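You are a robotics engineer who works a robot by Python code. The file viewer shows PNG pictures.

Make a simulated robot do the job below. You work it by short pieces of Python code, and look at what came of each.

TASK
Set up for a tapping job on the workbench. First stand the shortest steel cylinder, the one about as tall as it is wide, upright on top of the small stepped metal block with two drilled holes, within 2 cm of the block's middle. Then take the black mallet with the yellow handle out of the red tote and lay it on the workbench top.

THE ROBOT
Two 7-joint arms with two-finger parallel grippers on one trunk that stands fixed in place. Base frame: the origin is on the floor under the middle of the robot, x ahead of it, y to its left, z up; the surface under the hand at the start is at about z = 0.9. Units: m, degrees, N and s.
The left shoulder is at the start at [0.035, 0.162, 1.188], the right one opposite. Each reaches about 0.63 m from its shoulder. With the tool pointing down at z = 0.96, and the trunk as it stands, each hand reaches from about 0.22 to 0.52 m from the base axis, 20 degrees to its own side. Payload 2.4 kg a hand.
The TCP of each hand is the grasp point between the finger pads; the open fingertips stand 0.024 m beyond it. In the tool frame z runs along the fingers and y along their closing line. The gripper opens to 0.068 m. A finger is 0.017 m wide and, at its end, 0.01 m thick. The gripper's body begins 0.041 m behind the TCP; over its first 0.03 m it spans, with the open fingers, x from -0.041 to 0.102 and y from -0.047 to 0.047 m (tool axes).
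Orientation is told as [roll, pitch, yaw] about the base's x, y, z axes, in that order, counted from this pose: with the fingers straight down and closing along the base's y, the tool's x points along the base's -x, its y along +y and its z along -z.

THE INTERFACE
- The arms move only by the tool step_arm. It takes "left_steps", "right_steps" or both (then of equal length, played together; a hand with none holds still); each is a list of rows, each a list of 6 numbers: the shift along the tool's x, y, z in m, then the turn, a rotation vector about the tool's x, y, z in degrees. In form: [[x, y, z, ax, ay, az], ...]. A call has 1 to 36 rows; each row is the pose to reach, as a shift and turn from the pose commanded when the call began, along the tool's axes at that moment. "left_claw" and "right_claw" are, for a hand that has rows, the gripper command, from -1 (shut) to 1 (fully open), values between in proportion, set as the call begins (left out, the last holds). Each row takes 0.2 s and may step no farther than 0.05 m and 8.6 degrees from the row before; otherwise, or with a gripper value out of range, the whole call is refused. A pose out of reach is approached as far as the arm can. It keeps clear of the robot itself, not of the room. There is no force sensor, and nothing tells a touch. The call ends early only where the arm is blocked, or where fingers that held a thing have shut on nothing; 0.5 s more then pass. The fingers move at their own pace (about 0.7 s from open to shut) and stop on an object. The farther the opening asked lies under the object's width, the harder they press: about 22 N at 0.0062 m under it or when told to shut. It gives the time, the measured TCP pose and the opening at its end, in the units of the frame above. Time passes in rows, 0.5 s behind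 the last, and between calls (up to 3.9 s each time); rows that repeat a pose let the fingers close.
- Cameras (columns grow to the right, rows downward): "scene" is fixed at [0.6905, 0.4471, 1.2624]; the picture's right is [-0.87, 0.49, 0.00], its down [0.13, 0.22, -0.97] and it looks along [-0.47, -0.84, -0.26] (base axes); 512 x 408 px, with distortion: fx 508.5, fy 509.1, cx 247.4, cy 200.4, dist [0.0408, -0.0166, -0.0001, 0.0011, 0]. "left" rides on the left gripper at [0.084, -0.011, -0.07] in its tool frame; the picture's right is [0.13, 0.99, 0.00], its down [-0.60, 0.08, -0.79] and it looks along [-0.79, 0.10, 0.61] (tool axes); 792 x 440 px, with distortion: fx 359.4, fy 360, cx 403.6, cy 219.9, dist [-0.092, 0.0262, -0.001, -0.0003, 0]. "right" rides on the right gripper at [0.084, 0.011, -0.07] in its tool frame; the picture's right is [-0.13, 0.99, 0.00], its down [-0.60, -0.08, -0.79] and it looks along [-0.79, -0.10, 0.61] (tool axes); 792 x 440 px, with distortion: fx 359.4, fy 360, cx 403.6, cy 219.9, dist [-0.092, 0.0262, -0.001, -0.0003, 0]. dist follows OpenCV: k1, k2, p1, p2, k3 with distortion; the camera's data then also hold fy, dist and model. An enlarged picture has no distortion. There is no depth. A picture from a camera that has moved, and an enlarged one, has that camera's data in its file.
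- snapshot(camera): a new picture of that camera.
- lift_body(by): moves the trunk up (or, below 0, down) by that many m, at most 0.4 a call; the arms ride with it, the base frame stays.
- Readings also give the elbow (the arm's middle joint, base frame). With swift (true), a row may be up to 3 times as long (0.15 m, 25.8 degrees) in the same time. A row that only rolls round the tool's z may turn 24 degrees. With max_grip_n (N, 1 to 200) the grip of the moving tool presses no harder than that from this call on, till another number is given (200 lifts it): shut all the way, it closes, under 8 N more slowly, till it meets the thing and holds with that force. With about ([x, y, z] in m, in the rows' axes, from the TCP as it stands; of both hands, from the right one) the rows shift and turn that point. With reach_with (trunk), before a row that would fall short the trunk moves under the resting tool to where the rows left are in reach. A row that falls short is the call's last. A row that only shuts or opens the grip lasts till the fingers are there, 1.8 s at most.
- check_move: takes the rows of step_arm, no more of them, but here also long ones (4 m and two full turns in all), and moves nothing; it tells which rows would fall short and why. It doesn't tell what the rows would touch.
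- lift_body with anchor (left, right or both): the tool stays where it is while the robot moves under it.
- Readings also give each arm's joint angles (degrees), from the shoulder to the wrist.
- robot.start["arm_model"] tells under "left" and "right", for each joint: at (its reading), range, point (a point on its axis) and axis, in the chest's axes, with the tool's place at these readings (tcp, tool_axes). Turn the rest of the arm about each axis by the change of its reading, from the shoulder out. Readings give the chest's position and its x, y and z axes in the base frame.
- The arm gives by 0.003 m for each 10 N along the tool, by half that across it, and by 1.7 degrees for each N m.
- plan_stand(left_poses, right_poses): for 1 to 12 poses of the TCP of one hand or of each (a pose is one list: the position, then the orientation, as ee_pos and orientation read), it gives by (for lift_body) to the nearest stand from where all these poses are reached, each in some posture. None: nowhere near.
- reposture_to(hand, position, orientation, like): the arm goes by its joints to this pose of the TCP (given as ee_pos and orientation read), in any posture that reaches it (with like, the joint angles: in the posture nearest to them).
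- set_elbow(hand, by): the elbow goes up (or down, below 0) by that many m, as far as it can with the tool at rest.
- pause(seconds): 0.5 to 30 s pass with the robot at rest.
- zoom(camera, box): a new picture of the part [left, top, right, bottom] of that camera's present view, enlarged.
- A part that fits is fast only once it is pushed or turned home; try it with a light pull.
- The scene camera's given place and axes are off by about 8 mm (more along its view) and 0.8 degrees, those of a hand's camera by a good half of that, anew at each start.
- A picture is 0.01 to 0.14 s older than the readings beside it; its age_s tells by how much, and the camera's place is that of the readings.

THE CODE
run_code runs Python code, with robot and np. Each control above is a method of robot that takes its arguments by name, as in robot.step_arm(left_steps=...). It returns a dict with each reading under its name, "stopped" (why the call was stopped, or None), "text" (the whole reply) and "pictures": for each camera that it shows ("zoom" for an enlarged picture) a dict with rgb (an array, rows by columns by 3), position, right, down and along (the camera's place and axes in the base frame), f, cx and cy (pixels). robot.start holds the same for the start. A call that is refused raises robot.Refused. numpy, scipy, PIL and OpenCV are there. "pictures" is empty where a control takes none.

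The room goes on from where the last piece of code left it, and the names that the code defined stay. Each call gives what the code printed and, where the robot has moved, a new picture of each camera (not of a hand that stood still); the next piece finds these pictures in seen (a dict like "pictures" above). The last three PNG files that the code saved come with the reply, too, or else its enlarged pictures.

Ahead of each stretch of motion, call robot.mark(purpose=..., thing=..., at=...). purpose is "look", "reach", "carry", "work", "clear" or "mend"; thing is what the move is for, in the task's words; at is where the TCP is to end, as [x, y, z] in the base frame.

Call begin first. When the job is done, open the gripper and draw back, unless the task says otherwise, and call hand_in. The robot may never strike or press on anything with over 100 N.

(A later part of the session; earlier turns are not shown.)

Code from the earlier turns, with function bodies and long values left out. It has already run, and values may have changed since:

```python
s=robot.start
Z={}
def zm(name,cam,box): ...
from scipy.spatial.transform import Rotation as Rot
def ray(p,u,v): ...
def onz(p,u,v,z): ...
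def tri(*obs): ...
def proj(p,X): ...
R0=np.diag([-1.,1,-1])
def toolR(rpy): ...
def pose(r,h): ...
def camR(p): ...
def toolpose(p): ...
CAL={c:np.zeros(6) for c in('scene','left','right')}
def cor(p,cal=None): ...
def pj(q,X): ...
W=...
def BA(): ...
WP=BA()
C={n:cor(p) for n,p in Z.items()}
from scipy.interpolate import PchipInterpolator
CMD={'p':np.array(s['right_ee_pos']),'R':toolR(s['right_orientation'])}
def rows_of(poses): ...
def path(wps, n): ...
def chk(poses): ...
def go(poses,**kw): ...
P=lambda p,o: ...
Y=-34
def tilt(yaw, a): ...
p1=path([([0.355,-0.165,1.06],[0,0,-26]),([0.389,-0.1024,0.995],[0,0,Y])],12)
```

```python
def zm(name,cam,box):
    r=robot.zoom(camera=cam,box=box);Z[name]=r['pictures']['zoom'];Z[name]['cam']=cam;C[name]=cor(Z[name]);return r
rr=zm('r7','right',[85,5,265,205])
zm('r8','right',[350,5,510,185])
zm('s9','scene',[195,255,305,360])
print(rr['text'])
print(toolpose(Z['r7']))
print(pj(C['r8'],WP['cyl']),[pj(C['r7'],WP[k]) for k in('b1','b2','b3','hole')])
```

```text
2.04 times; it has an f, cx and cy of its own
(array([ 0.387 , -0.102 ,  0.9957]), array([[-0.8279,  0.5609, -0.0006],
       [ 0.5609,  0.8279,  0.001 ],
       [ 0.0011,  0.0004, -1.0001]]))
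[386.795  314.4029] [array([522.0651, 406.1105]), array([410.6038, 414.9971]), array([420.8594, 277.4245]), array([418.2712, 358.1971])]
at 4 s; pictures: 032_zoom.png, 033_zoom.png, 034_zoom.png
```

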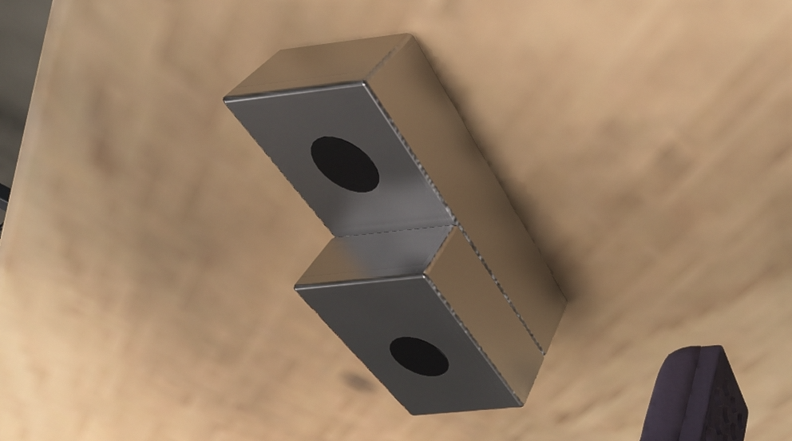

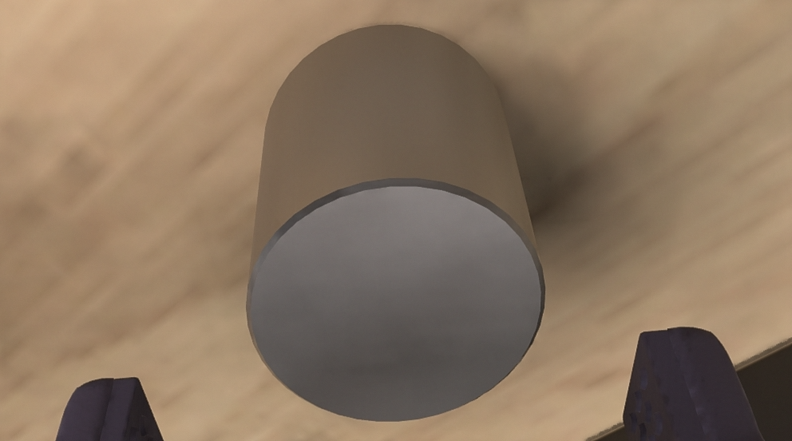

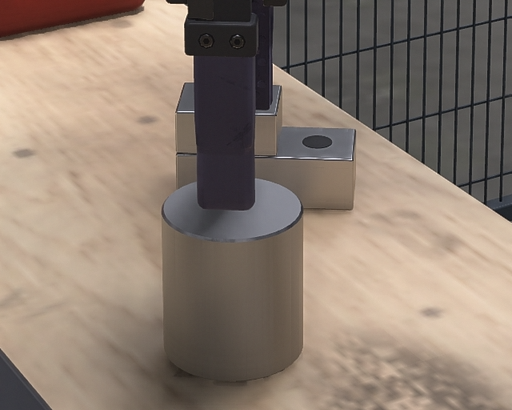

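```python
def circ(pts):
    pts=np.array(pts)[:,:2];A=np.c_[2*pts,np.ones(len(pts))];x=np.linalg.lstsq(A,(pts**2).sum(1),rcond=None)[0]
    return x[:2],np.sqrt(x[2]+x[:2]@x[:2])
W['b1'].append(('r7',523,406));W['b2'].append(('r7',413,415));W['b3'].append(('r7',424,275));W['hole'].append(('r7',419,356.5))
W['b4']=[('r7',294,288),('s1',263,81)];W['c1']=[('r7',363,82),('s1',332,152)];W['c2']=[('r7',223,99),('s1',333,123)];W['c1b']=[('r7',411,33),('s1',330,199)];W['hole2']=[('r7',345,165),('s1',296,135)]
import io,contextlib
with contextlib.redirect_stdout(io.StringIO()): WP=BA()
C={n:cor(p) for n,p in Z.items()}
print(CAL)
for k in WP:print(k,WP[k])
for zz in(.949,.9505):
  print(circ([onz(C['r8'],u,v,zz) for u,v in[(251,305),(541,292),(400,186),(390,421)]]),circ([onz(C['l1'],u,v,zz) for u,v in[(526,276),(701,308),(600,212),(630,373)]]),circ([onz(C['r1'],u,v,zz) for u,v in[(492,310),(691,237),(635,189),(545,360)]]))
```

```text
Traceback (most recent call last):
  File "code13", line 8, in <module>
    with contextlib.redirect_stdout(io.StringIO()): WP=BA()
                                                       ~~^^
  File "code8", line 76, in BA
    o=least_squares(res,x0,loss='soft_l1',x_scale=.01);cal,g,w=un(o.x);CAL.update(cal)
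  File "code8", line 60, in res
    cal,g,w=un(x);r=[];Q={n:cor(p,cal) for n,p in Z.items()}
                            ~~~^^^^^^^
  File "code8", line 19, in cor
    c=(cal or CAL)[p['cam']];R=camR(p);q=dict(p)
                   ~^^^^^^^
KeyError: 'cam'
at 4 s; pictures: none, as the robot has not moved
```

```python
for k,p in Z.items(): p['cam']={'s':'scene','l':'left','r':'right'}[k[0]]
with contextlib.redirect_stdout(io.StringIO()): WP=BA()
C={n:cor(p) for n,p in Z.items()}
print(CAL)
for k in WP:print(k,WP[k])
for zz in(.949,.9505,.952):
  print(circ([onz(C['r8'],u,v,zz) for u,v in[(251,305),(541,292),(400,186),(390,421)]]),circ([onz(C['l1'],u,v,zz) for u,v in[(526,276),(701,308),(600,212),(630,373)]]),circ([onz(C['r1'],u,v,zz) for u,v in[(492,310),(691,237),(635,189),(545,360)]]))
```

```text
{'scene': array([-0.0013,  0.0004,  0.0074,  0.0047, -0.0001,  0.0057]), 'left': array([ 0.0004,  0.0019,  0.0074, -0.0055,  0.0001,  0.0005]), 'right': array([-0.0075, -0.0048,  0.0024,  0.0084, -0.0005, -0.0097])}
cyl [ 0.389  -0.1023  0.9506]
b1 [ 0.3575 -0.2065  0.9387]
b2 [ 0.341  -0.2306  0.9387]
b3 [ 0.3251 -0.1848  0.9387]
hole [ 0.3338 -0.2083  0.9392]
knot [ 0.392  -0.2819  0.8983]
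knot2 [ 0.3309 -0.2864  0.8989]
bolt [ 0.5154 -0.3563  0.9245]
bolt2 [ 0.5138 -0.5457  0.9252]
gb1 [ 0.4918 -0.0029  0.9478]
gb1b [ 0.4925 -0.001   0.901 ]
plunger [ 0.5702 -0.0822  1.0197]
cork [0.524  0.0997 0.9279]
b4 [ 0.3088 -0.2068  0.9401]
c1 [ 0.3003 -0.1665  0.922 ]
c2 [ 0.2839 -0.1905  0.9215]
c1b [ 0.3003 -0.1664  0.9006]
hole2 [ 0.304  -0.1873  0.9217]
(array([ 0.3916, -0.1027]), np.float64(0.023684411231912623)) (array([ 0.3915, -0.1024]), np.float64(0.023411598088895657)) (array([ 0.3916, -0.1012]), np.float64(0.02335255020277225))
(array([ 0.3906, -0.1021]), np.float64(0.02336855341957307)) (array([ 0.3906, -0.1021]), np.float64(0.023299574130189248)) (array([ 0.3907, -0.102 ]), np.float64(0.023250091176677187))
(array([ 0.3896, -0.1014]), np.float64(0.0230526956072358)) (array([ 0.3897, -0.1019]), np.float64(0.023187550171486975)) (array([ 0.3898, -0.1029]), np.float64(0.023147632150585278))
at 4 s; pictures: none, as the robot has not moved
```

```python
CMD['p']=np.array([0.3874,-0.1024,0.995])
r=go(path([([0.3902,-0.1021,0.933],[0,0,Y])],5))
r=go([(CMD['p'],CMD['R'])],right_claw=-1)
zm('s10','scene',[195,255,305,360]);zm('r9','right',[280,20,600,330])
```

```text
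None cmd [ 0.3902 -0.1021  0.933 ] | got [0.3911, -0.0992, 0.9341] [0.1, 0.0, -33.9] 0.0679 [102.9, 26.4, -124.3, 89.1, 99.8, -60.2, 91.5] [0.2612, -0.2469, 1.2069] 5.1
None cmd [ 0.3902 -0.1021  0.933 ] | got [0.3914, -0.0992, 0.9342] [0.0, 0.1, -33.9] 0.048 [102.9, 26.4, -124.2, 89.1, 99.9, -60.3, 91.5] [0.2612, -0.2469, 1.2069] 6.2
at 6 s; pictures: scene, right, 037_zoom.png, 038_zoom.png
```

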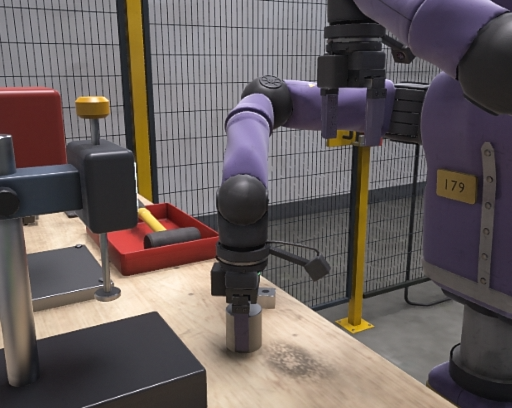

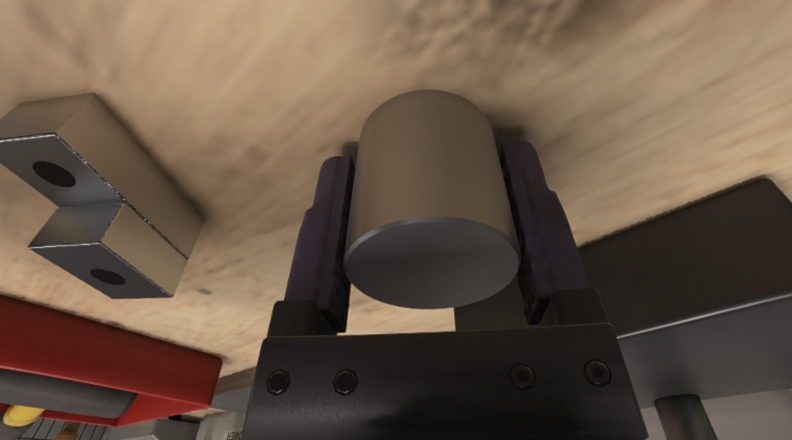

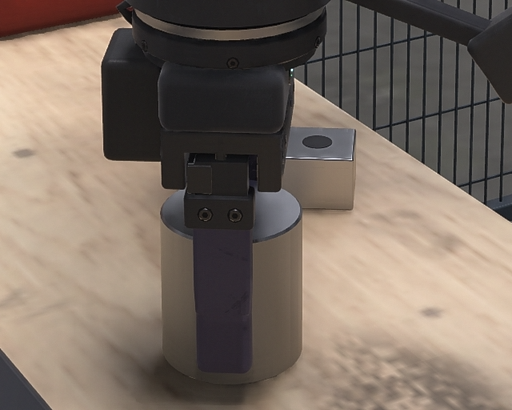

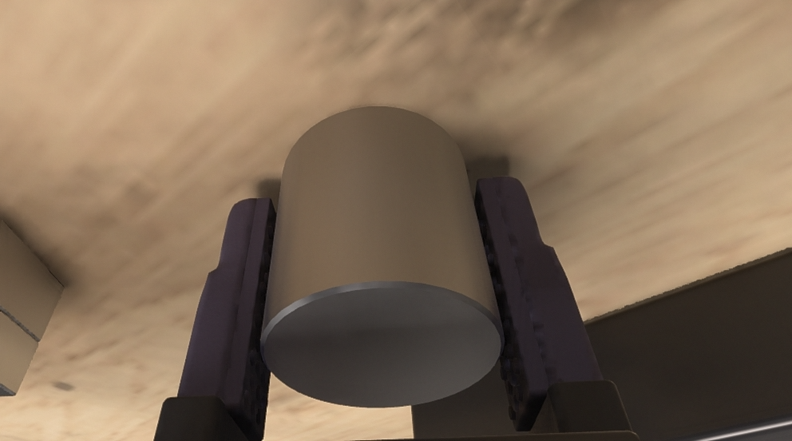

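```python
robot.mark(purpose='carry',thing='shortest steel cylinder',at=[0.3305,-0.2054,0.972])
pp=path([([0.389,-0.104,0.972],[0,0,Y]),([0.362,-0.151,0.999],[0,0,Y]),([0.333,-0.201,0.993],[0,0,Y]),([0.3305,-0.2058,0.981],[0,0,Y])],11)
print(np.array([p for p,R in pp]))
r=go(pp)
zm('s11','scene',[200,235,300,315]);zm('r10','right',[300,0,560,200]);zm('r11','right',[280,20,600,330])
```

```text
[[ 0.3901 -0.1022  0.9422]
 [ 0.3899 -0.1026  0.9555]
 [ 0.3892 -0.1037  0.9696]
 [ 0.3857 -0.1098  0.9816]
 [ 0.3756 -0.1273  0.9929]
 [ 0.3637 -0.148   0.9989]
 [ 0.3528 -0.1667  0.9985]
 [ 0.3422 -0.1849  0.9969]
 [ 0.335  -0.1974  0.9944]
 [ 0.3318 -0.2033  0.9895]
 [ 0.3305 -0.2058  0.981 ]]
None cmd [ 0.3305 -0.2058  0.981 ] | got [0.3306, -0.2037, 0.9808] [0.1, 0.0, -33.9] 0.048 [114.2, 57.2, -125.3, 114.3, 92.8, -69.3, 87.2] [0.1791, -0.3501, 1.2264] 8.8
at 9 s; pictures: scene, right, 041_zoom.png, 042_zoom.png, 043_zoom.png
```

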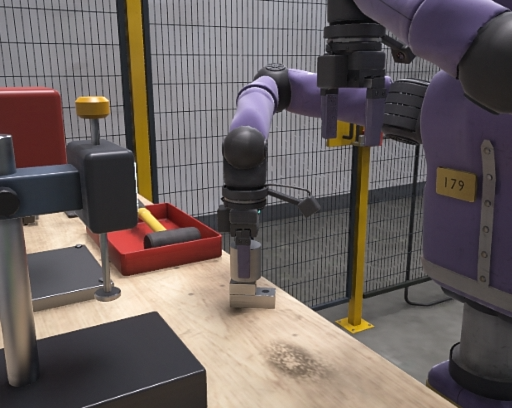

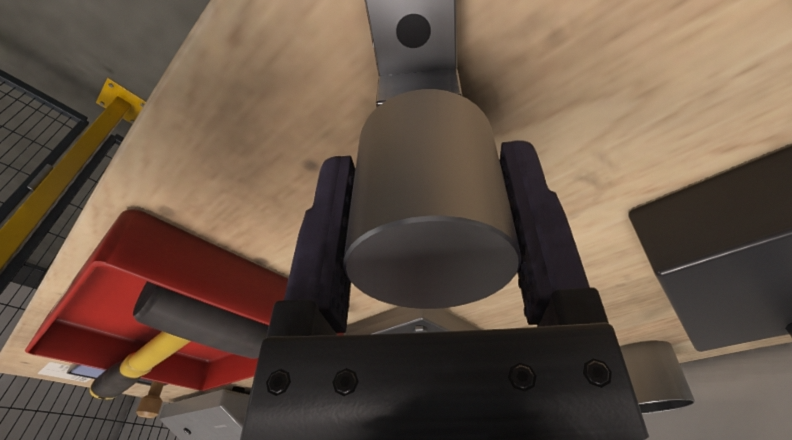

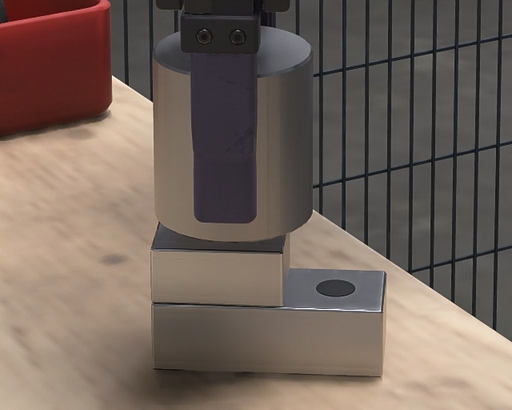

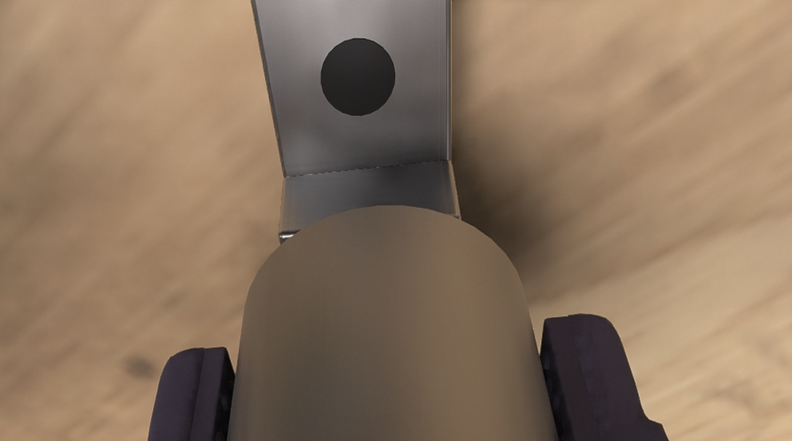

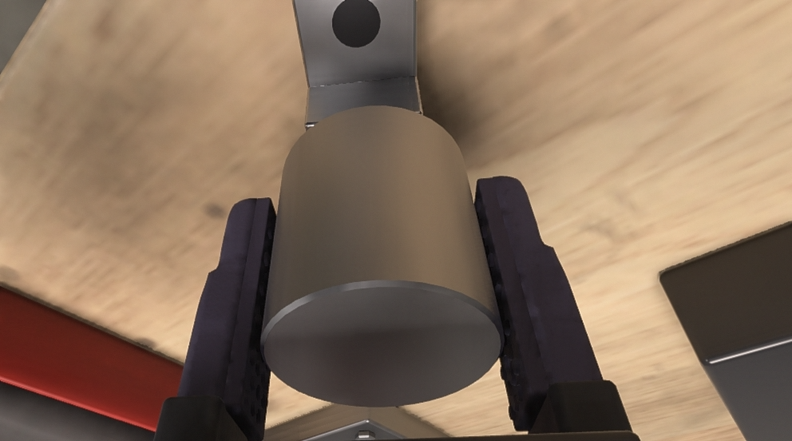

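```python
t,R=toolpose(Z['r10']);print(t)
for nm,(u,v,zz) in {'hole2':(358,77,.9217),'stepL':(285,177,.9217),'stepR':(451,160,.9217),'topL':(279,236,.939),'topR':(461,218,.939)}.items():
    X=onz(C['r10'],u,v,zz);print(nm,X,R.T@(X-t))
for zz in(.995,.997,.999):
    c,rad=circ([onz(C['r11'],u,v,zz) for u,v in[(265,347),(500,338),(380,289),(384,406)]]);print(zz,c,rad,R.T@(np.r_[c,zz]-t))
    print('  scene top',pj(C['s11'],np.r_[c,zz]),'bottom front',pj(C['s11'],np.r_[c+.0235*np.array([.48,.876]),zz-.0506]))
zm('r12','right',[10,195,300,410])
```

```text
[ 0.331  -0.2038  0.9816]
hole2 [ 0.3053 -0.1876  0.9217] [ 0.0304 -0.0011  0.0599]
stepL [ 0.3099 -0.2084  0.9217] [ 0.0149 -0.0157  0.0598]
stepR [ 0.3266 -0.1843  0.9217] [0.0146 0.0136 0.0599]
topL [ 0.3101 -0.2088  0.939 ] [ 0.0145 -0.0159  0.0425]
topR [ 0.3269 -0.1844  0.939 ] [0.0143 0.0137 0.0426]
0.995 [ 0.3366 -0.2078] 0.02453165758123235 [-0.0068 -0.0002 -0.0134]
  scene top [208.488   59.7081] bottom front [209.9207 248.3172]
0.997 [ 0.3337 -0.2057] 0.023591237157787937 [-0.0033 -0.0001 -0.0154]
  scene top [220.1656  53.8087] bottom front [221.751  242.5661]
0.999 [ 0.3309 -0.2036] 0.022650816734341654 [ 0.0002  0.     -0.0174]
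  scene top [231.8706  47.8956] bottom front [233.6095 236.8013]
at 9 s; pictures: 045_zoom.png
```

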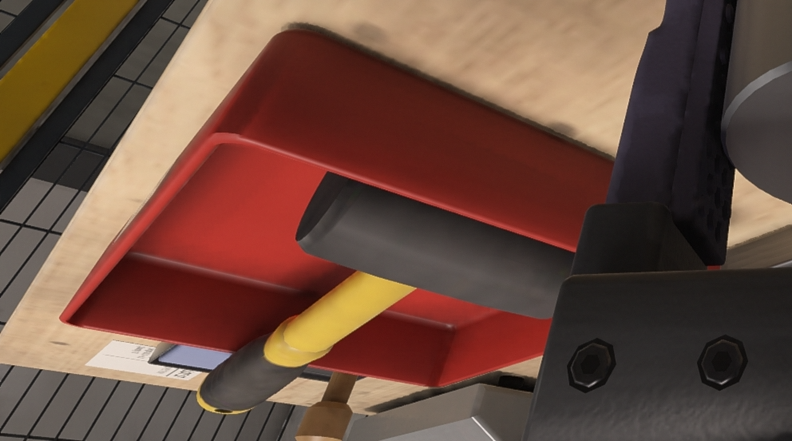

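```python
r=go(path([([0.3301,-0.2068,0.9715],[0,0,Y])],3))
zm('s12','scene',[200,235,300,315]);zm('r13','right',[300,0,560,200])
def plane(p,a,b):
    o,d1=ray(p,*a);_,d2=ray(p,*b);n=np.cross(d1,d2);n/=np.linalg.norm(n);return n,n@o
PL=[plane(C['r2'],(570,163),(325,201)),plane(C['r12'],(385,280),(310,333)),plane(C['s8'],(202,218),(115,130))]
def axis_at(y):
    A=np.array([[n[0],n[2]] for n,d in PL]);b=np.array([d-n[1]*y for n,d in PL]);x=np.linalg.lstsq(A,b,rcond=None)[0];return x,A@x-b
for y in(-.44,-.49,-.55,-.6,-.7,-.75):print(y,axis_at(y))
print('end hole',tri((C['r2'],115,248),(C['r12'],222,411)))
print('head near end',tri((C['r5'],333,60),(C['r12'],314,205)))
```

```text
None cmd [ 0.3301 -0.2068  0.9715] | got [0.3312, -0.2052, 0.9738] [0.0, 0.0, -33.9] 0.048 [112.9, 57.1, -125.6, 113.5, 91.9, -68.3, 86.8] [0.1784, -0.3507, 1.2233] 9.7
-0.44 (array([0.3594, 0.9337]), array([-0.0002,  0.0002,  0.    ]))
-0.49 (array([0.3593, 0.9382]), array([-0.0004,  0.0004,  0.0001]))
-0.55 (array([0.3591, 0.9435]), array([-0.0007,  0.0006,  0.0001]))
-0.6 (array([0.3589, 0.948 ]), array([-0.0009,  0.0008,  0.0002]))
-0.7 (array([0.3586, 0.9569]), array([-0.0013,  0.0012,  0.0002]))
-0.75 (array([0.3584, 0.9614]), array([-0.0015,  0.0014,  0.0003]))
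end hole (array([ 0.3587, -0.7138,  0.9721]), [0.0007, 0.0007])
head near end (array([ 0.3062, -0.4345,  0.9454]), [0.0014, 0.0014])
at 10 s; pictures: scene, right, 047_zoom.png, 048_zoom.png
```

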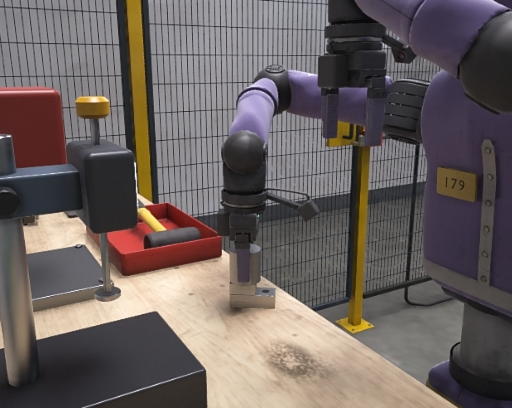

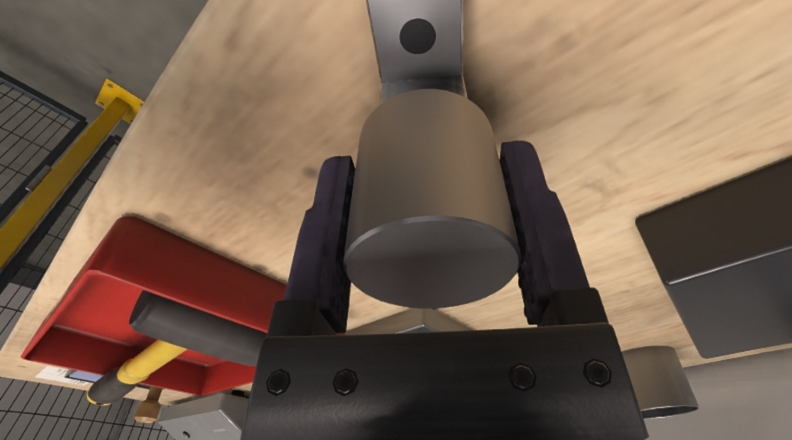

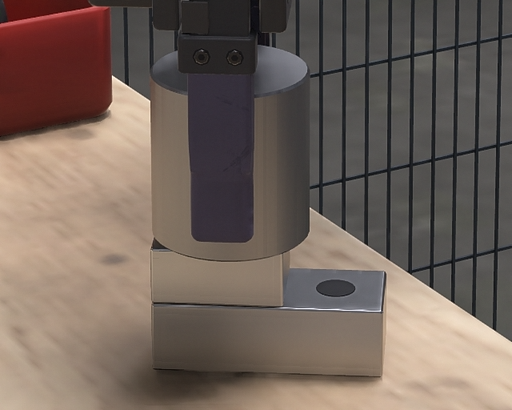

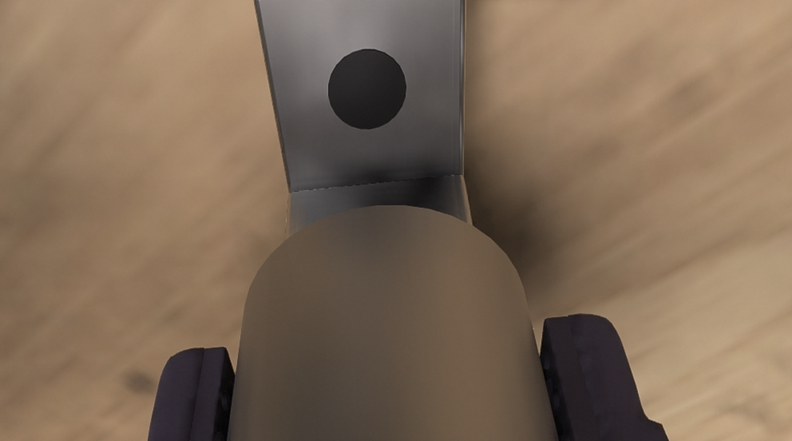

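```python
for a in(5,7,9,11):
    Rg=toolR(tilt(-90,a));g=np.array([.3585,-.490,.944])
    print(a);chk([P([.33,-.207,1.03],[0,0,Y]),(g-.06*Rg[:,2],Rg),(g,Rg),(g+.004*Rg[:,2],Rg)])
# head axis from outline planes
def tang(p,a,b): return plane(p,a,b)
T=[tang(C['r5'],(246,105),(368,378)),tang(C['s8'],(140,230),(380,196)),tang(C['r12'],(310,253),(540,318))]
for n,d in T: print(n,n@np.array([.358,-.438,.9335])-d, n@np.array([.33,-.438,.9335])-d)
# handle width
for p,e1,e2 in[(C['r2'],((555,140),(320,179)),((578,185),(338,223))),(C['r12'],((357,272),(297,316)),((415,288),(330,348)))]:
    print([round(float(n@np.array([.359,-.52,.941])-d),4) for n,d in(plane(p,*e1),plane(p,*e2))])
print('handle end',onz(C['r2'],85,222,.96),onz(C['r2'],105,255,.965))
```

```text
5
every row is in reach
7
every row is in reach
9
every row is in reach
11
every row is in reach
[-0.0121 -0.8981  0.4396] -0.028934157228049706 -0.028594282408514582
[ 0.0222  0.3143 -0.9491] 0.026635335911347813 0.026014436917050743
[-0.0217 -0.2953  0.9552] -0.026555445104483377 -0.025948563143343595
[-0.0118, 0.0108]
[-0.0099, 0.0116]
handle end [ 0.3482 -0.7303  0.96  ] [ 0.3651 -0.7327  0.965 ]
at 10 s; pictures: scene
```

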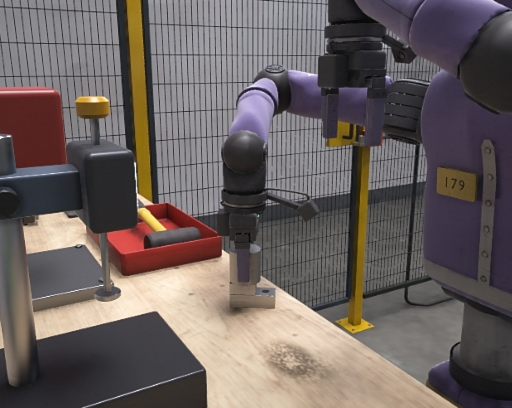

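```python
robot.mark(purpose='clear',thing='shortest steel cylinder',at=[0.330,-0.207,1.03])
r=go([(CMD['p'],CMD['R'])],right_claw=1)
TG=tilt(-90,7);Rg=toolR(TG);g=np.array([.3585,-.491,.943])
pp=path([([.3301,-.2068,1.022],[0,0,Y]),([.334,-.25,1.048],[0,-1,-43]),([.355,-.44,1.035],[0,-6,-84]),(g-.056*Rg[:,2],TG)],15)
print(np.array([p for p,R in pp]))
k=next(i for i,(p,R) in enumerate(pp) if p[2]>1.018)+1
print(k)
rs=rows_of(pp);print(max(np.linalg.norm(np.diff(np.array(rs)[:,:3],axis=0),axis=1)),max(np.linalg.norm(np.diff(np.array(rs)[:,3:],axis=0),axis=1)))
r=go(path([([.3301,-.2068,1.028],[0,0,Y])],3))
robot.mark(purpose='reach',thing='black mallet with the yellow handle',at=list(map(float,g)))
r=go(path([([.335,-.26,1.046],[0,-1.2,-45]),([.355,-.44,1.035],[0,-6,-83]),(g-.056*Rg[:,2],TG)],11))
zm('s13','scene',[200,235,300,315]);zm('r14','right',[230,0,630,330])
```

```text
None cmd [ 0.3301 -0.2068  0.9715] | got [0.3301, -0.2054, 0.9713] [0.0, 0.1, -33.9] 0.0678 [112.4, 57.0, -125.7, 113.3, 91.7, -67.9, 86.8] [0.1792, -0.3502, 1.2207] 10.5
[[ 0.3301 -0.2068  0.9849]
 [ 0.3301 -0.2068  1.0024]
 [ 0.3301 -0.2068  1.0204]
 [ 0.3313 -0.2203  1.0378]
 [ 0.3341 -0.2507  1.048 ]
 [ 0.337  -0.2789  1.0477]
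 [ 0.3405 -0.3097  1.0469]
 [ 0.3442 -0.3414  1.0453]
 [ 0.3479 -0.3725  1.0431]
 [ 0.3511 -0.4013  1.0403]
 [ 0.3538 -0.4266  1.0371]
 [ 0.3556 -0.4474  1.0326]
 [ 0.357  -0.4638  1.0202]
 [ 0.3579 -0.476   1.0074]
 [ 0.3585 -0.4842  0.9986]]
3
0.032241352545136645 7.434757833373329
None cmd [ 0.3301 -0.2068  1.028 ] | got [0.3306, -0.2055, 1.0271] [0.1, 0.1, -33.9] 0.0678 [119.8, 58.9, -120.7, 114.4, 98.9, -77.4, 84.9] [0.1707, -0.3524, 1.2383] 11.6
None cmd [ 0.3585 -0.4842  0.9986] | got [0.3596, -0.4815, 1.0011] [0.0, -6.9, -89.8] 0.0678 [106.2, 66.6, -118.4, 52.7, 97.5, -77.6, 74.7] [0.1509, -0.3733, 1.202] 15.0
at 15 s; pictures: scene, right, 058_zoom.png, 059_zoom.png
```

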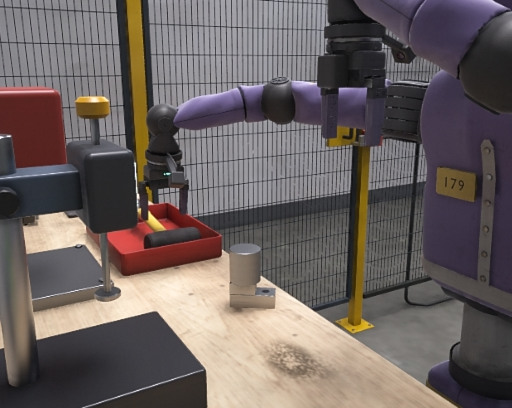

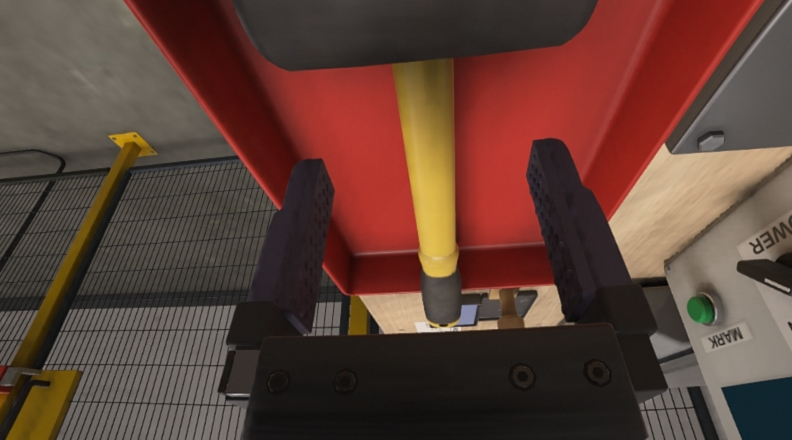

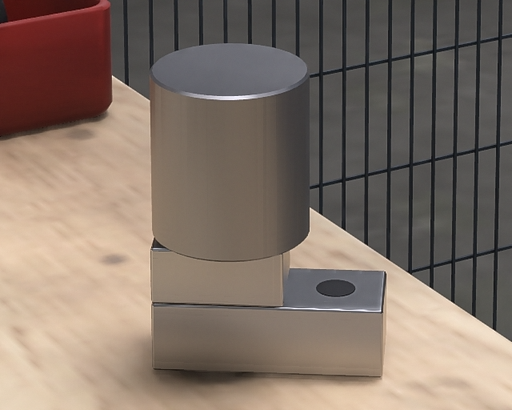

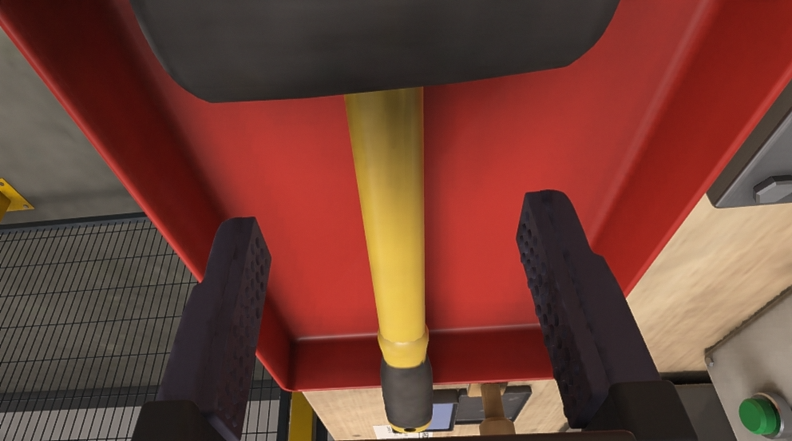

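```python
t,R=toolpose(Z['r14']);print(t)
print(onz(C['r14'],384.5,95,.937),onz(C['r14'],403,330,.946),onz(C['r14'],409,428,.965))
for a,b in[((346,96),(379,328)),((423,89),(426,322))]:
    n,d=plane(C['r14'],a,b);print(n@np.array([.359,-.5,.939])-d)
n,d=plane(C['r14'],(212,102),(570,67));print(n,n@np.array([.358,-.439,.932])-d)
print(onz(C['r14'],135,10,.935),onz(C['r14'],618,5,.935))
```

```text
[ 0.3596 -0.4824  1.0006]
[ 0.3609 -0.4735  0.937 ] [ 0.3607 -0.609   0.946 ] [ 0.3593 -0.7351  0.965 ]
-0.009526449609493948
0.013213560298432181
[-0.0153 -0.8261  0.5634] -0.028683492709410285
[ 0.3006 -0.4432  0.935 ] [ 0.4208 -0.4571  0.935 ]
at 15 s; pictures: none, as the robot has not moved
```

```python
g=np.array([.3597,-.4915,.9425])
r=go(path([(g,TG)],4))
r=go([(CMD['p'],CMD['R'])],right_claw=-1)
zm('s14','scene',[115,175,235,275]);zm('r15','right',[230,0,630,330])
```

```text
None cmd [ 0.3597 -0.4915  0.9425] | got [0.3617, -0.4894, 0.9438] [0.0, -6.9, -89.8] 0.0678 [91.6, 61.2, -115.7, 41.1, 103.9, -68.7, 68.8] [0.1711, -0.3587, 1.1705] 16.9
None cmd [ 0.3597 -0.4915  0.9425] | got [0.3612, -0.4896, 0.9437] [0.2, -6.7, -89.8] 0.0228 [91.6, 61.4, -115.5, 41.2, 103.9, -68.6, 68.8] [0.1689, -0.3624, 1.1735] 17.9
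at 18 s; pictures: scene, right, 063_zoom.png, 064_zoom.png
```

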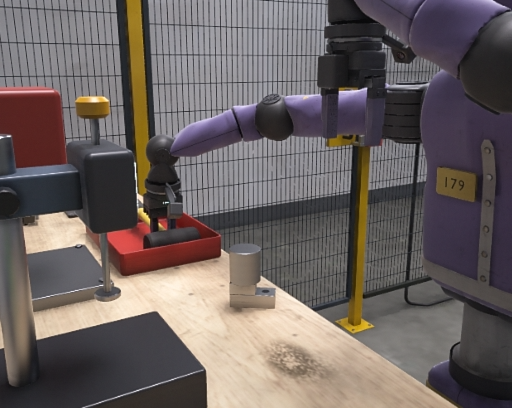

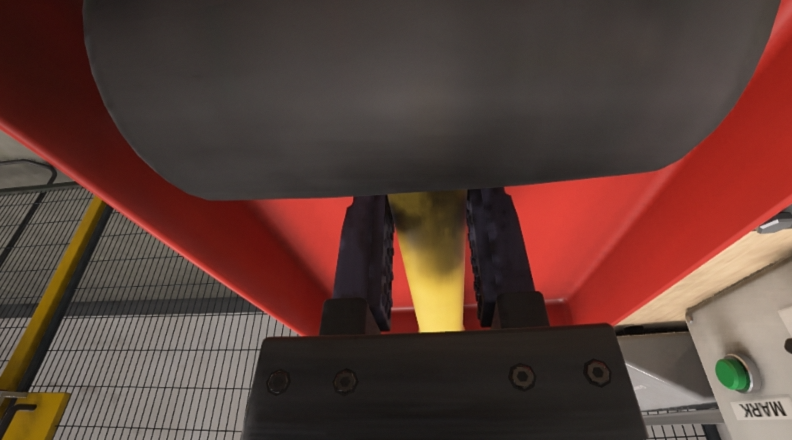

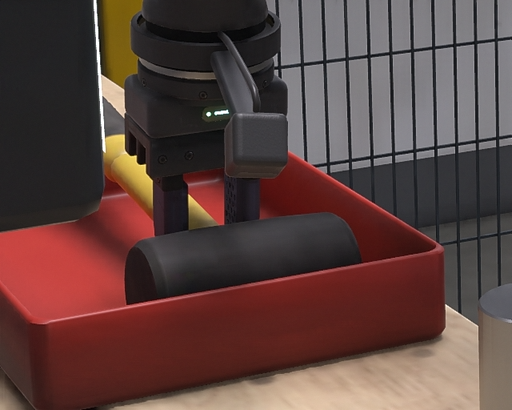

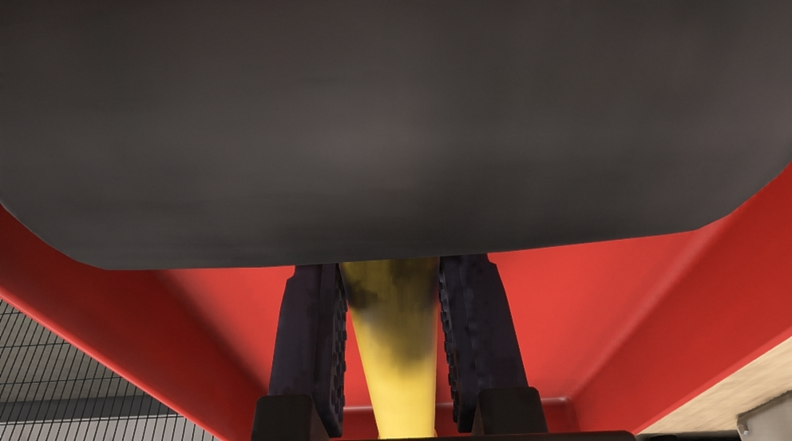

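```python
robot.mark(purpose='carry',thing='black mallet with the yellow handle',at=[0.41,-0.082,0.931])
r=go(path([([.3597,-.494,.99],TG),([.364,-.485,1.045],TG)],6))
zm('s15','scene',[100,120,260,275]);zm('r16','right',[230,0,630,330])
```

```text
None cmd [ 0.364 -0.485  1.045] | got [0.3655, -0.4839, 1.0464] [0.1, -6.9, -89.9] 0.0229 [113.3, 64.4, -118.9, 48.9, 96.9, -84.8, 72.4] [0.155, -0.3688, 1.2163] 19.6
at 20 s; pictures: scene, right, 067_zoom.png, 068_zoom.png
```

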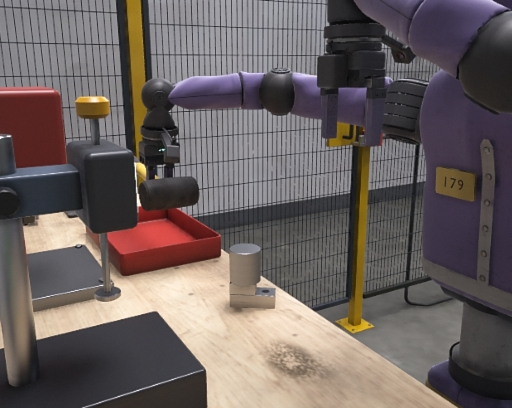

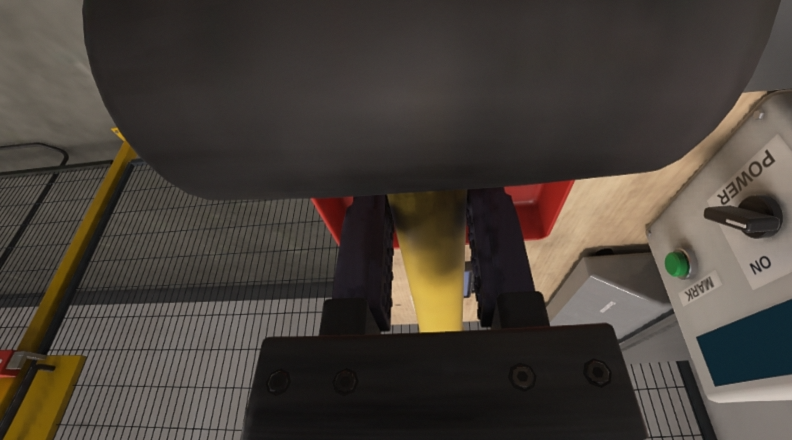

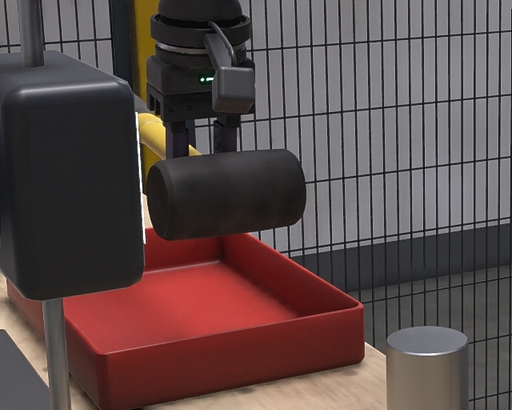

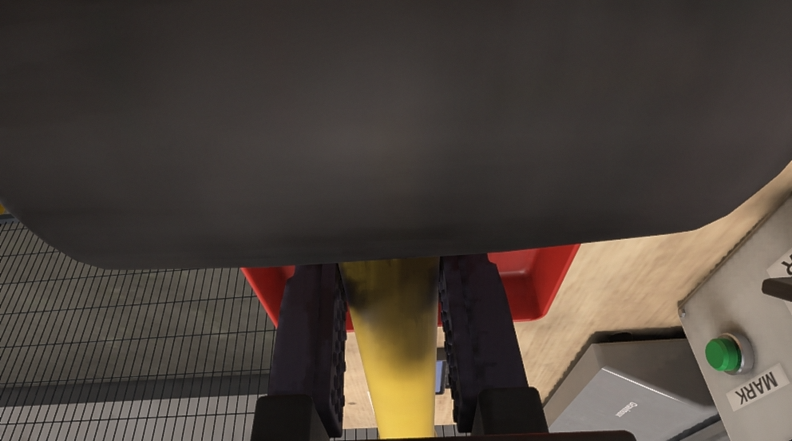

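```python
TP=tilt(-90,-1)
pp=path([([.395,-.40,1.062],tilt(-90,6)),([.414,-.27,1.062],tilt(-90,4)),([.413,-.15,1.05],tilt(-90,2)),([.410,-.088,.995],tilt(-90,0)),([.409,-.082,.944],TP)],16)
print(np.array([p for p,R in pp]))
c=robot.check_move(right_steps=rows_of(pp))['text'];print(c)
if c.startswith('every row'):
    r=go(pp)
    zm('s16','scene',[140,250,330,390]);zm('r17','right',[230,0,630,330])
```

```text
[[ 0.3695 -0.4729  1.0485]
 [ 0.3771 -0.4553  1.0535]
 [ 0.3858 -0.4325  1.0587]
 [ 0.394  -0.4044  1.0619]
 [ 0.4011 -0.3716  1.062 ]
 [ 0.4081 -0.3346  1.062 ]
 [ 0.413  -0.295   1.062 ]
 [ 0.414  -0.2541  1.0618]
 [ 0.4137 -0.2117  1.0591]
 [ 0.4133 -0.172   1.0541]
 [ 0.4127 -0.1385  1.0461]
 [ 0.4114 -0.1076  1.0248]
 [ 0.4102 -0.0896  1.0001]
 [ 0.4096 -0.0848  0.9785]
 [ 0.4092 -0.0825  0.9588]
 [ 0.409  -0.082   0.944 ]]
every row is in reach
None cmd [ 0.409 -0.082  0.944] | got [0.4111, -0.0794, 0.9441] [0.3, 0.8, -89.8] 0.0229 [99.4, 22.8, -117.0, 80.9, 99.9, -65.5, 144.6] [0.2632, -0.233, 1.1998] 23.9
at 24 s; pictures: scene, right, 072_zoom.png, 073_zoom.png
```

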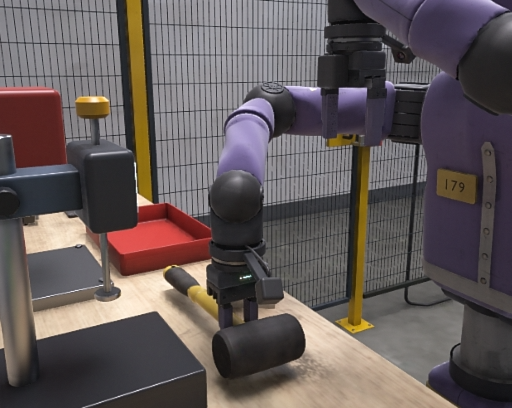

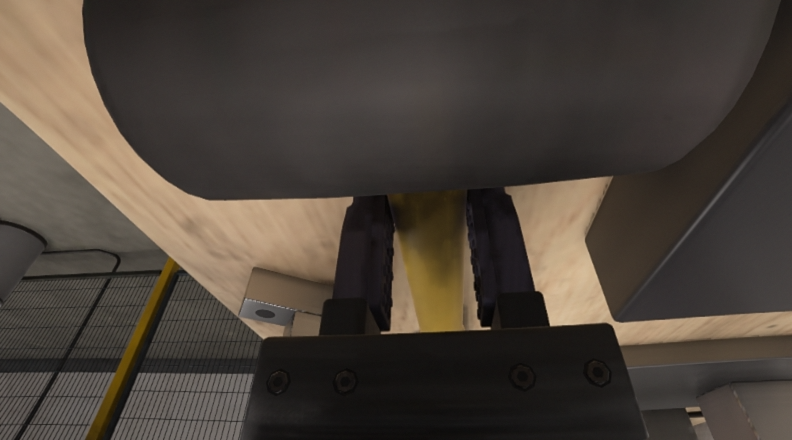

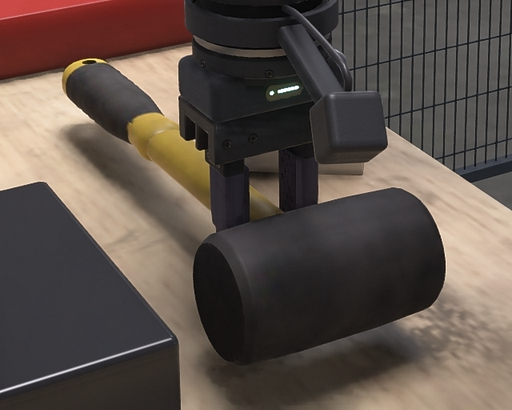

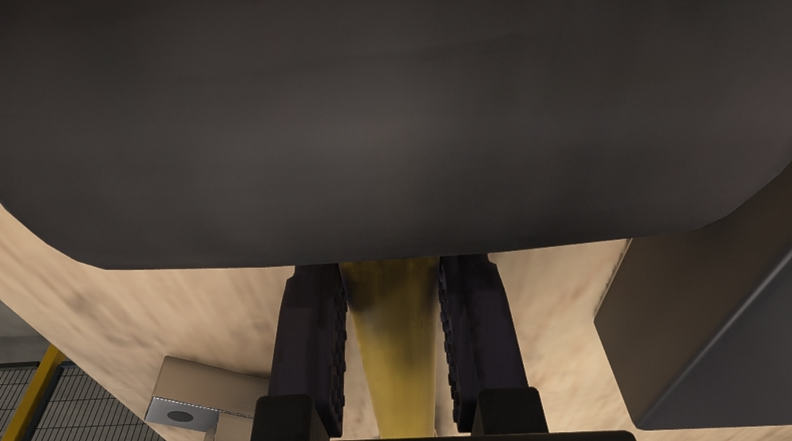

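```python
t,R=toolpose(Z['r17']);print(t)
T=[plane(C['s16'],(225,229),(392,188)),plane(C['s16'],(250,361),(428,309)),plane(C['r17'],(108,269),(690,230))]
c0=np.array([.411,-.029,.94])
A=[];b=[]
for n,d in T:
    sg=np.sign(n@c0-d);A.append([n[1],n[2],-sg]);b.append(d-n[0]*.411)
x=np.linalg.solve(A,b);print('head y,z,r',x,'bottom',x[1]-x[2])
o,d=ray(C['s16'],89,61.5);yy=t[1]-.226;print('end hole top',o+d*(yy-o[1])/d[1])
for uv in[(66,97),(108,63)]:
    o,d=ray(C['s16'],*uv);print(o+d*(yy+.01-o[1])/d[1])
```

```text
[ 0.4107 -0.0791  0.9446]
head y,z,r [-0.0263  0.9419  0.0276] bottom 0.914259585855219
end hole top [ 0.4111 -0.3051  0.9436]
[ 0.4304 -0.2951  0.9282]
[ 0.4026 -0.2951  0.9444]
at 24 s; pictures: none, as the robot has not moved
```

```python
r=go(path([([.409,-.082,.928],TP)],3))
zm('s17','scene',[140,250,330,390])
```

```text
None cmd [ 0.409 -0.082  0.928] | got [0.411, -0.0811, 0.9318] [0.5, 1.4, -89.8] 0.0229 [97.3, 22.9, -117.3, 80.2, 98.6, -63.6, 144.5] [0.2642, -0.2322, 1.187] 24.9
at 25 s; pictures: scene, right, 076_zoom.png
```

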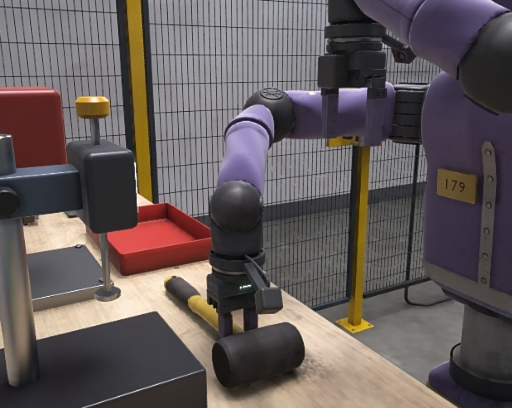

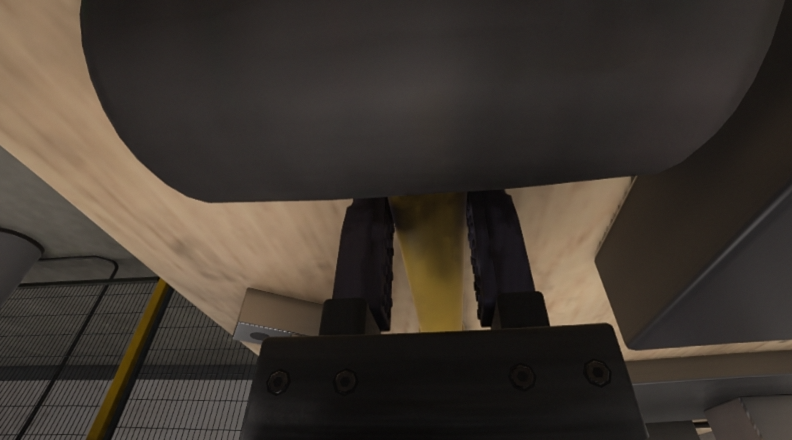

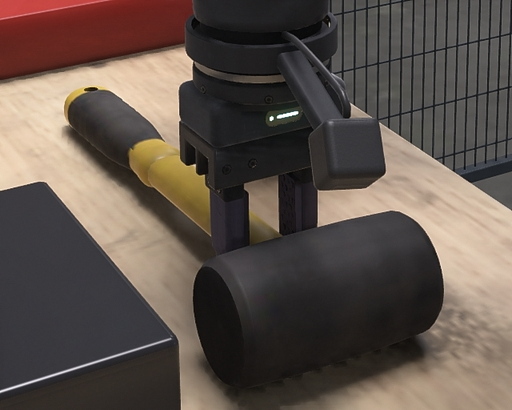

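```python
robot.mark(purpose='clear',thing='black mallet with the yellow handle',at=[0.405,-0.11,1.075])
pp=path([([.409,-.083,.995],TP),([.405,-.11,1.075],tilt(-90,0))],7)
print(robot.check_move(right_steps=rows_of(pp))['text'])
r=go([(CMD['p'],CMD['R'])],right_claw=1)
r=go(pp)
zm('s18','scene',[200,235,300,315]);zm('s19','scene',[80,190,340,400]);zm('r18','right',[150,0,600,260])
```

```text
every row is in reach
None cmd [ 0.409 -0.082  0.928] | got [0.4092, -0.08, 0.9293] [0.0, 0.9, -90.0] 0.0681 [96.9, 22.2, -117.4, 79.3, 98.8, -64.1, 144.2] [0.2654, -0.2298, 1.1868] 25.9
None cmd [ 0.405 -0.11   1.075] | got [0.4068, -0.1072, 1.075] [0.1, 0.2, -89.8] 0.0681 [115.3, 30.5, -109.7, 85.9, 109.1, -83.2, 140.8] [0.2401, -0.2621, 1.2588] 27.9
at 28 s; pictures: scene, right, 081_zoom.png, 082_zoom.png, 083_zoom.png
```

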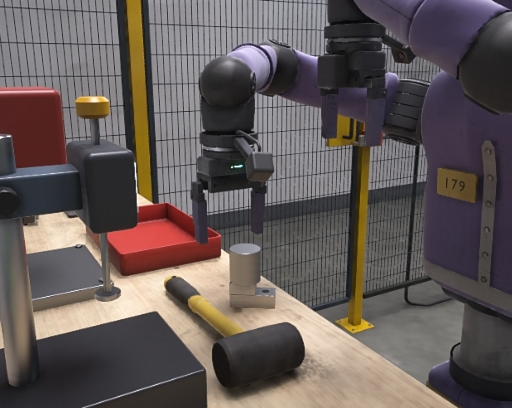

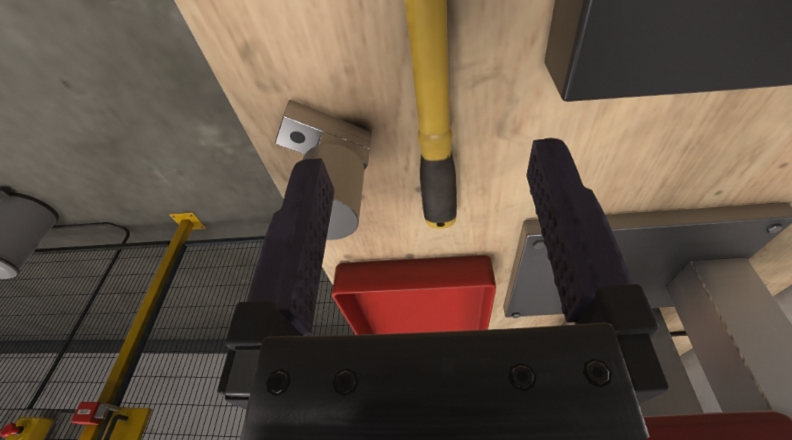

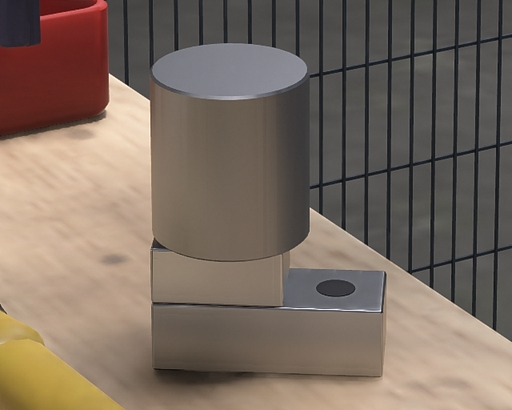

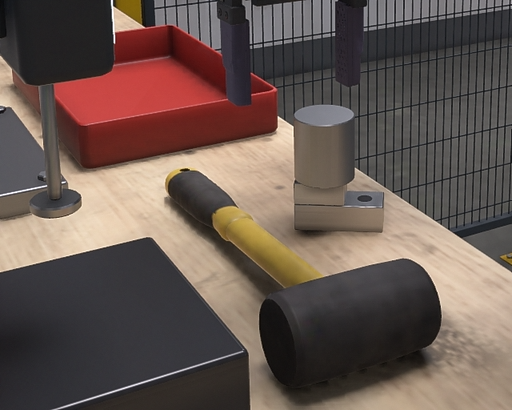

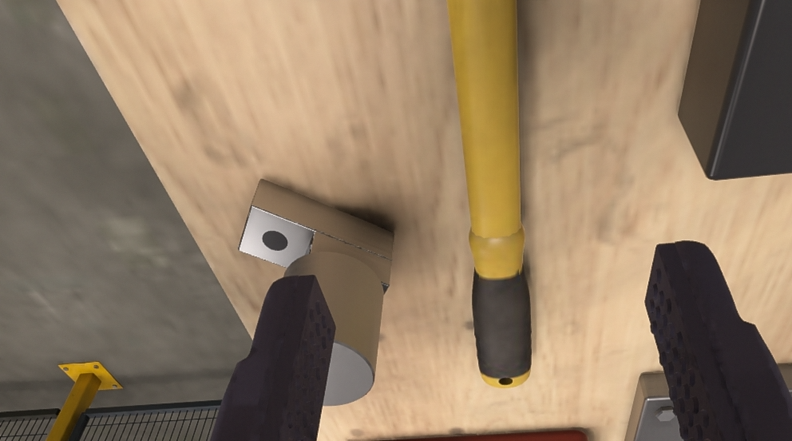

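```python
mid=np.mean([WP[k] for k in('b1','b2','c1','c2')],0)
c=onz(C['s18'],229,70,.9897);print(c,mid,np.linalg.norm((c-mid)[:2]))
zm('s20','scene',[80,170,240,290])
from PIL import Image
Image.fromarray(np.hstack([Z['s2']['rgb'],Z['s20']['rgb']]).astype('uint8')).save('cmp.png')
```

```text
[ 0.3286 -0.2095  0.9897] [ 0.3207 -0.1985  0.9302] 0.013523018080317181
at 28 s; pictures: cmp.png
```

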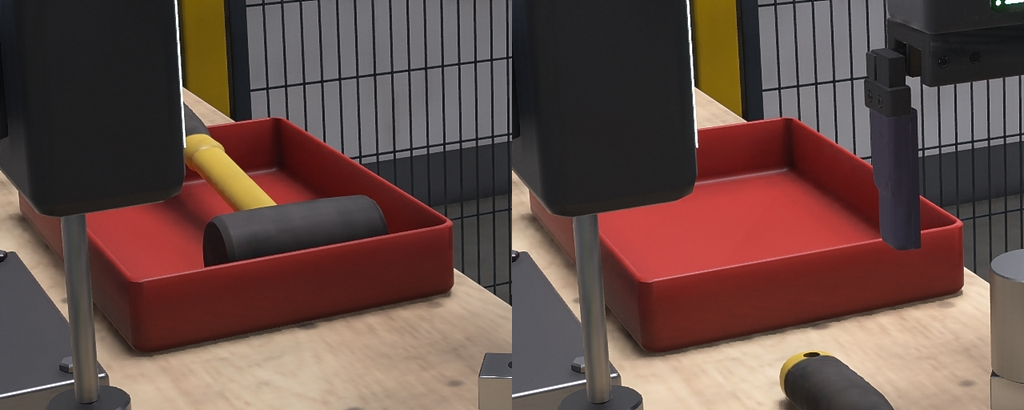

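Request:
hand_in()

```text
Handed in.
```

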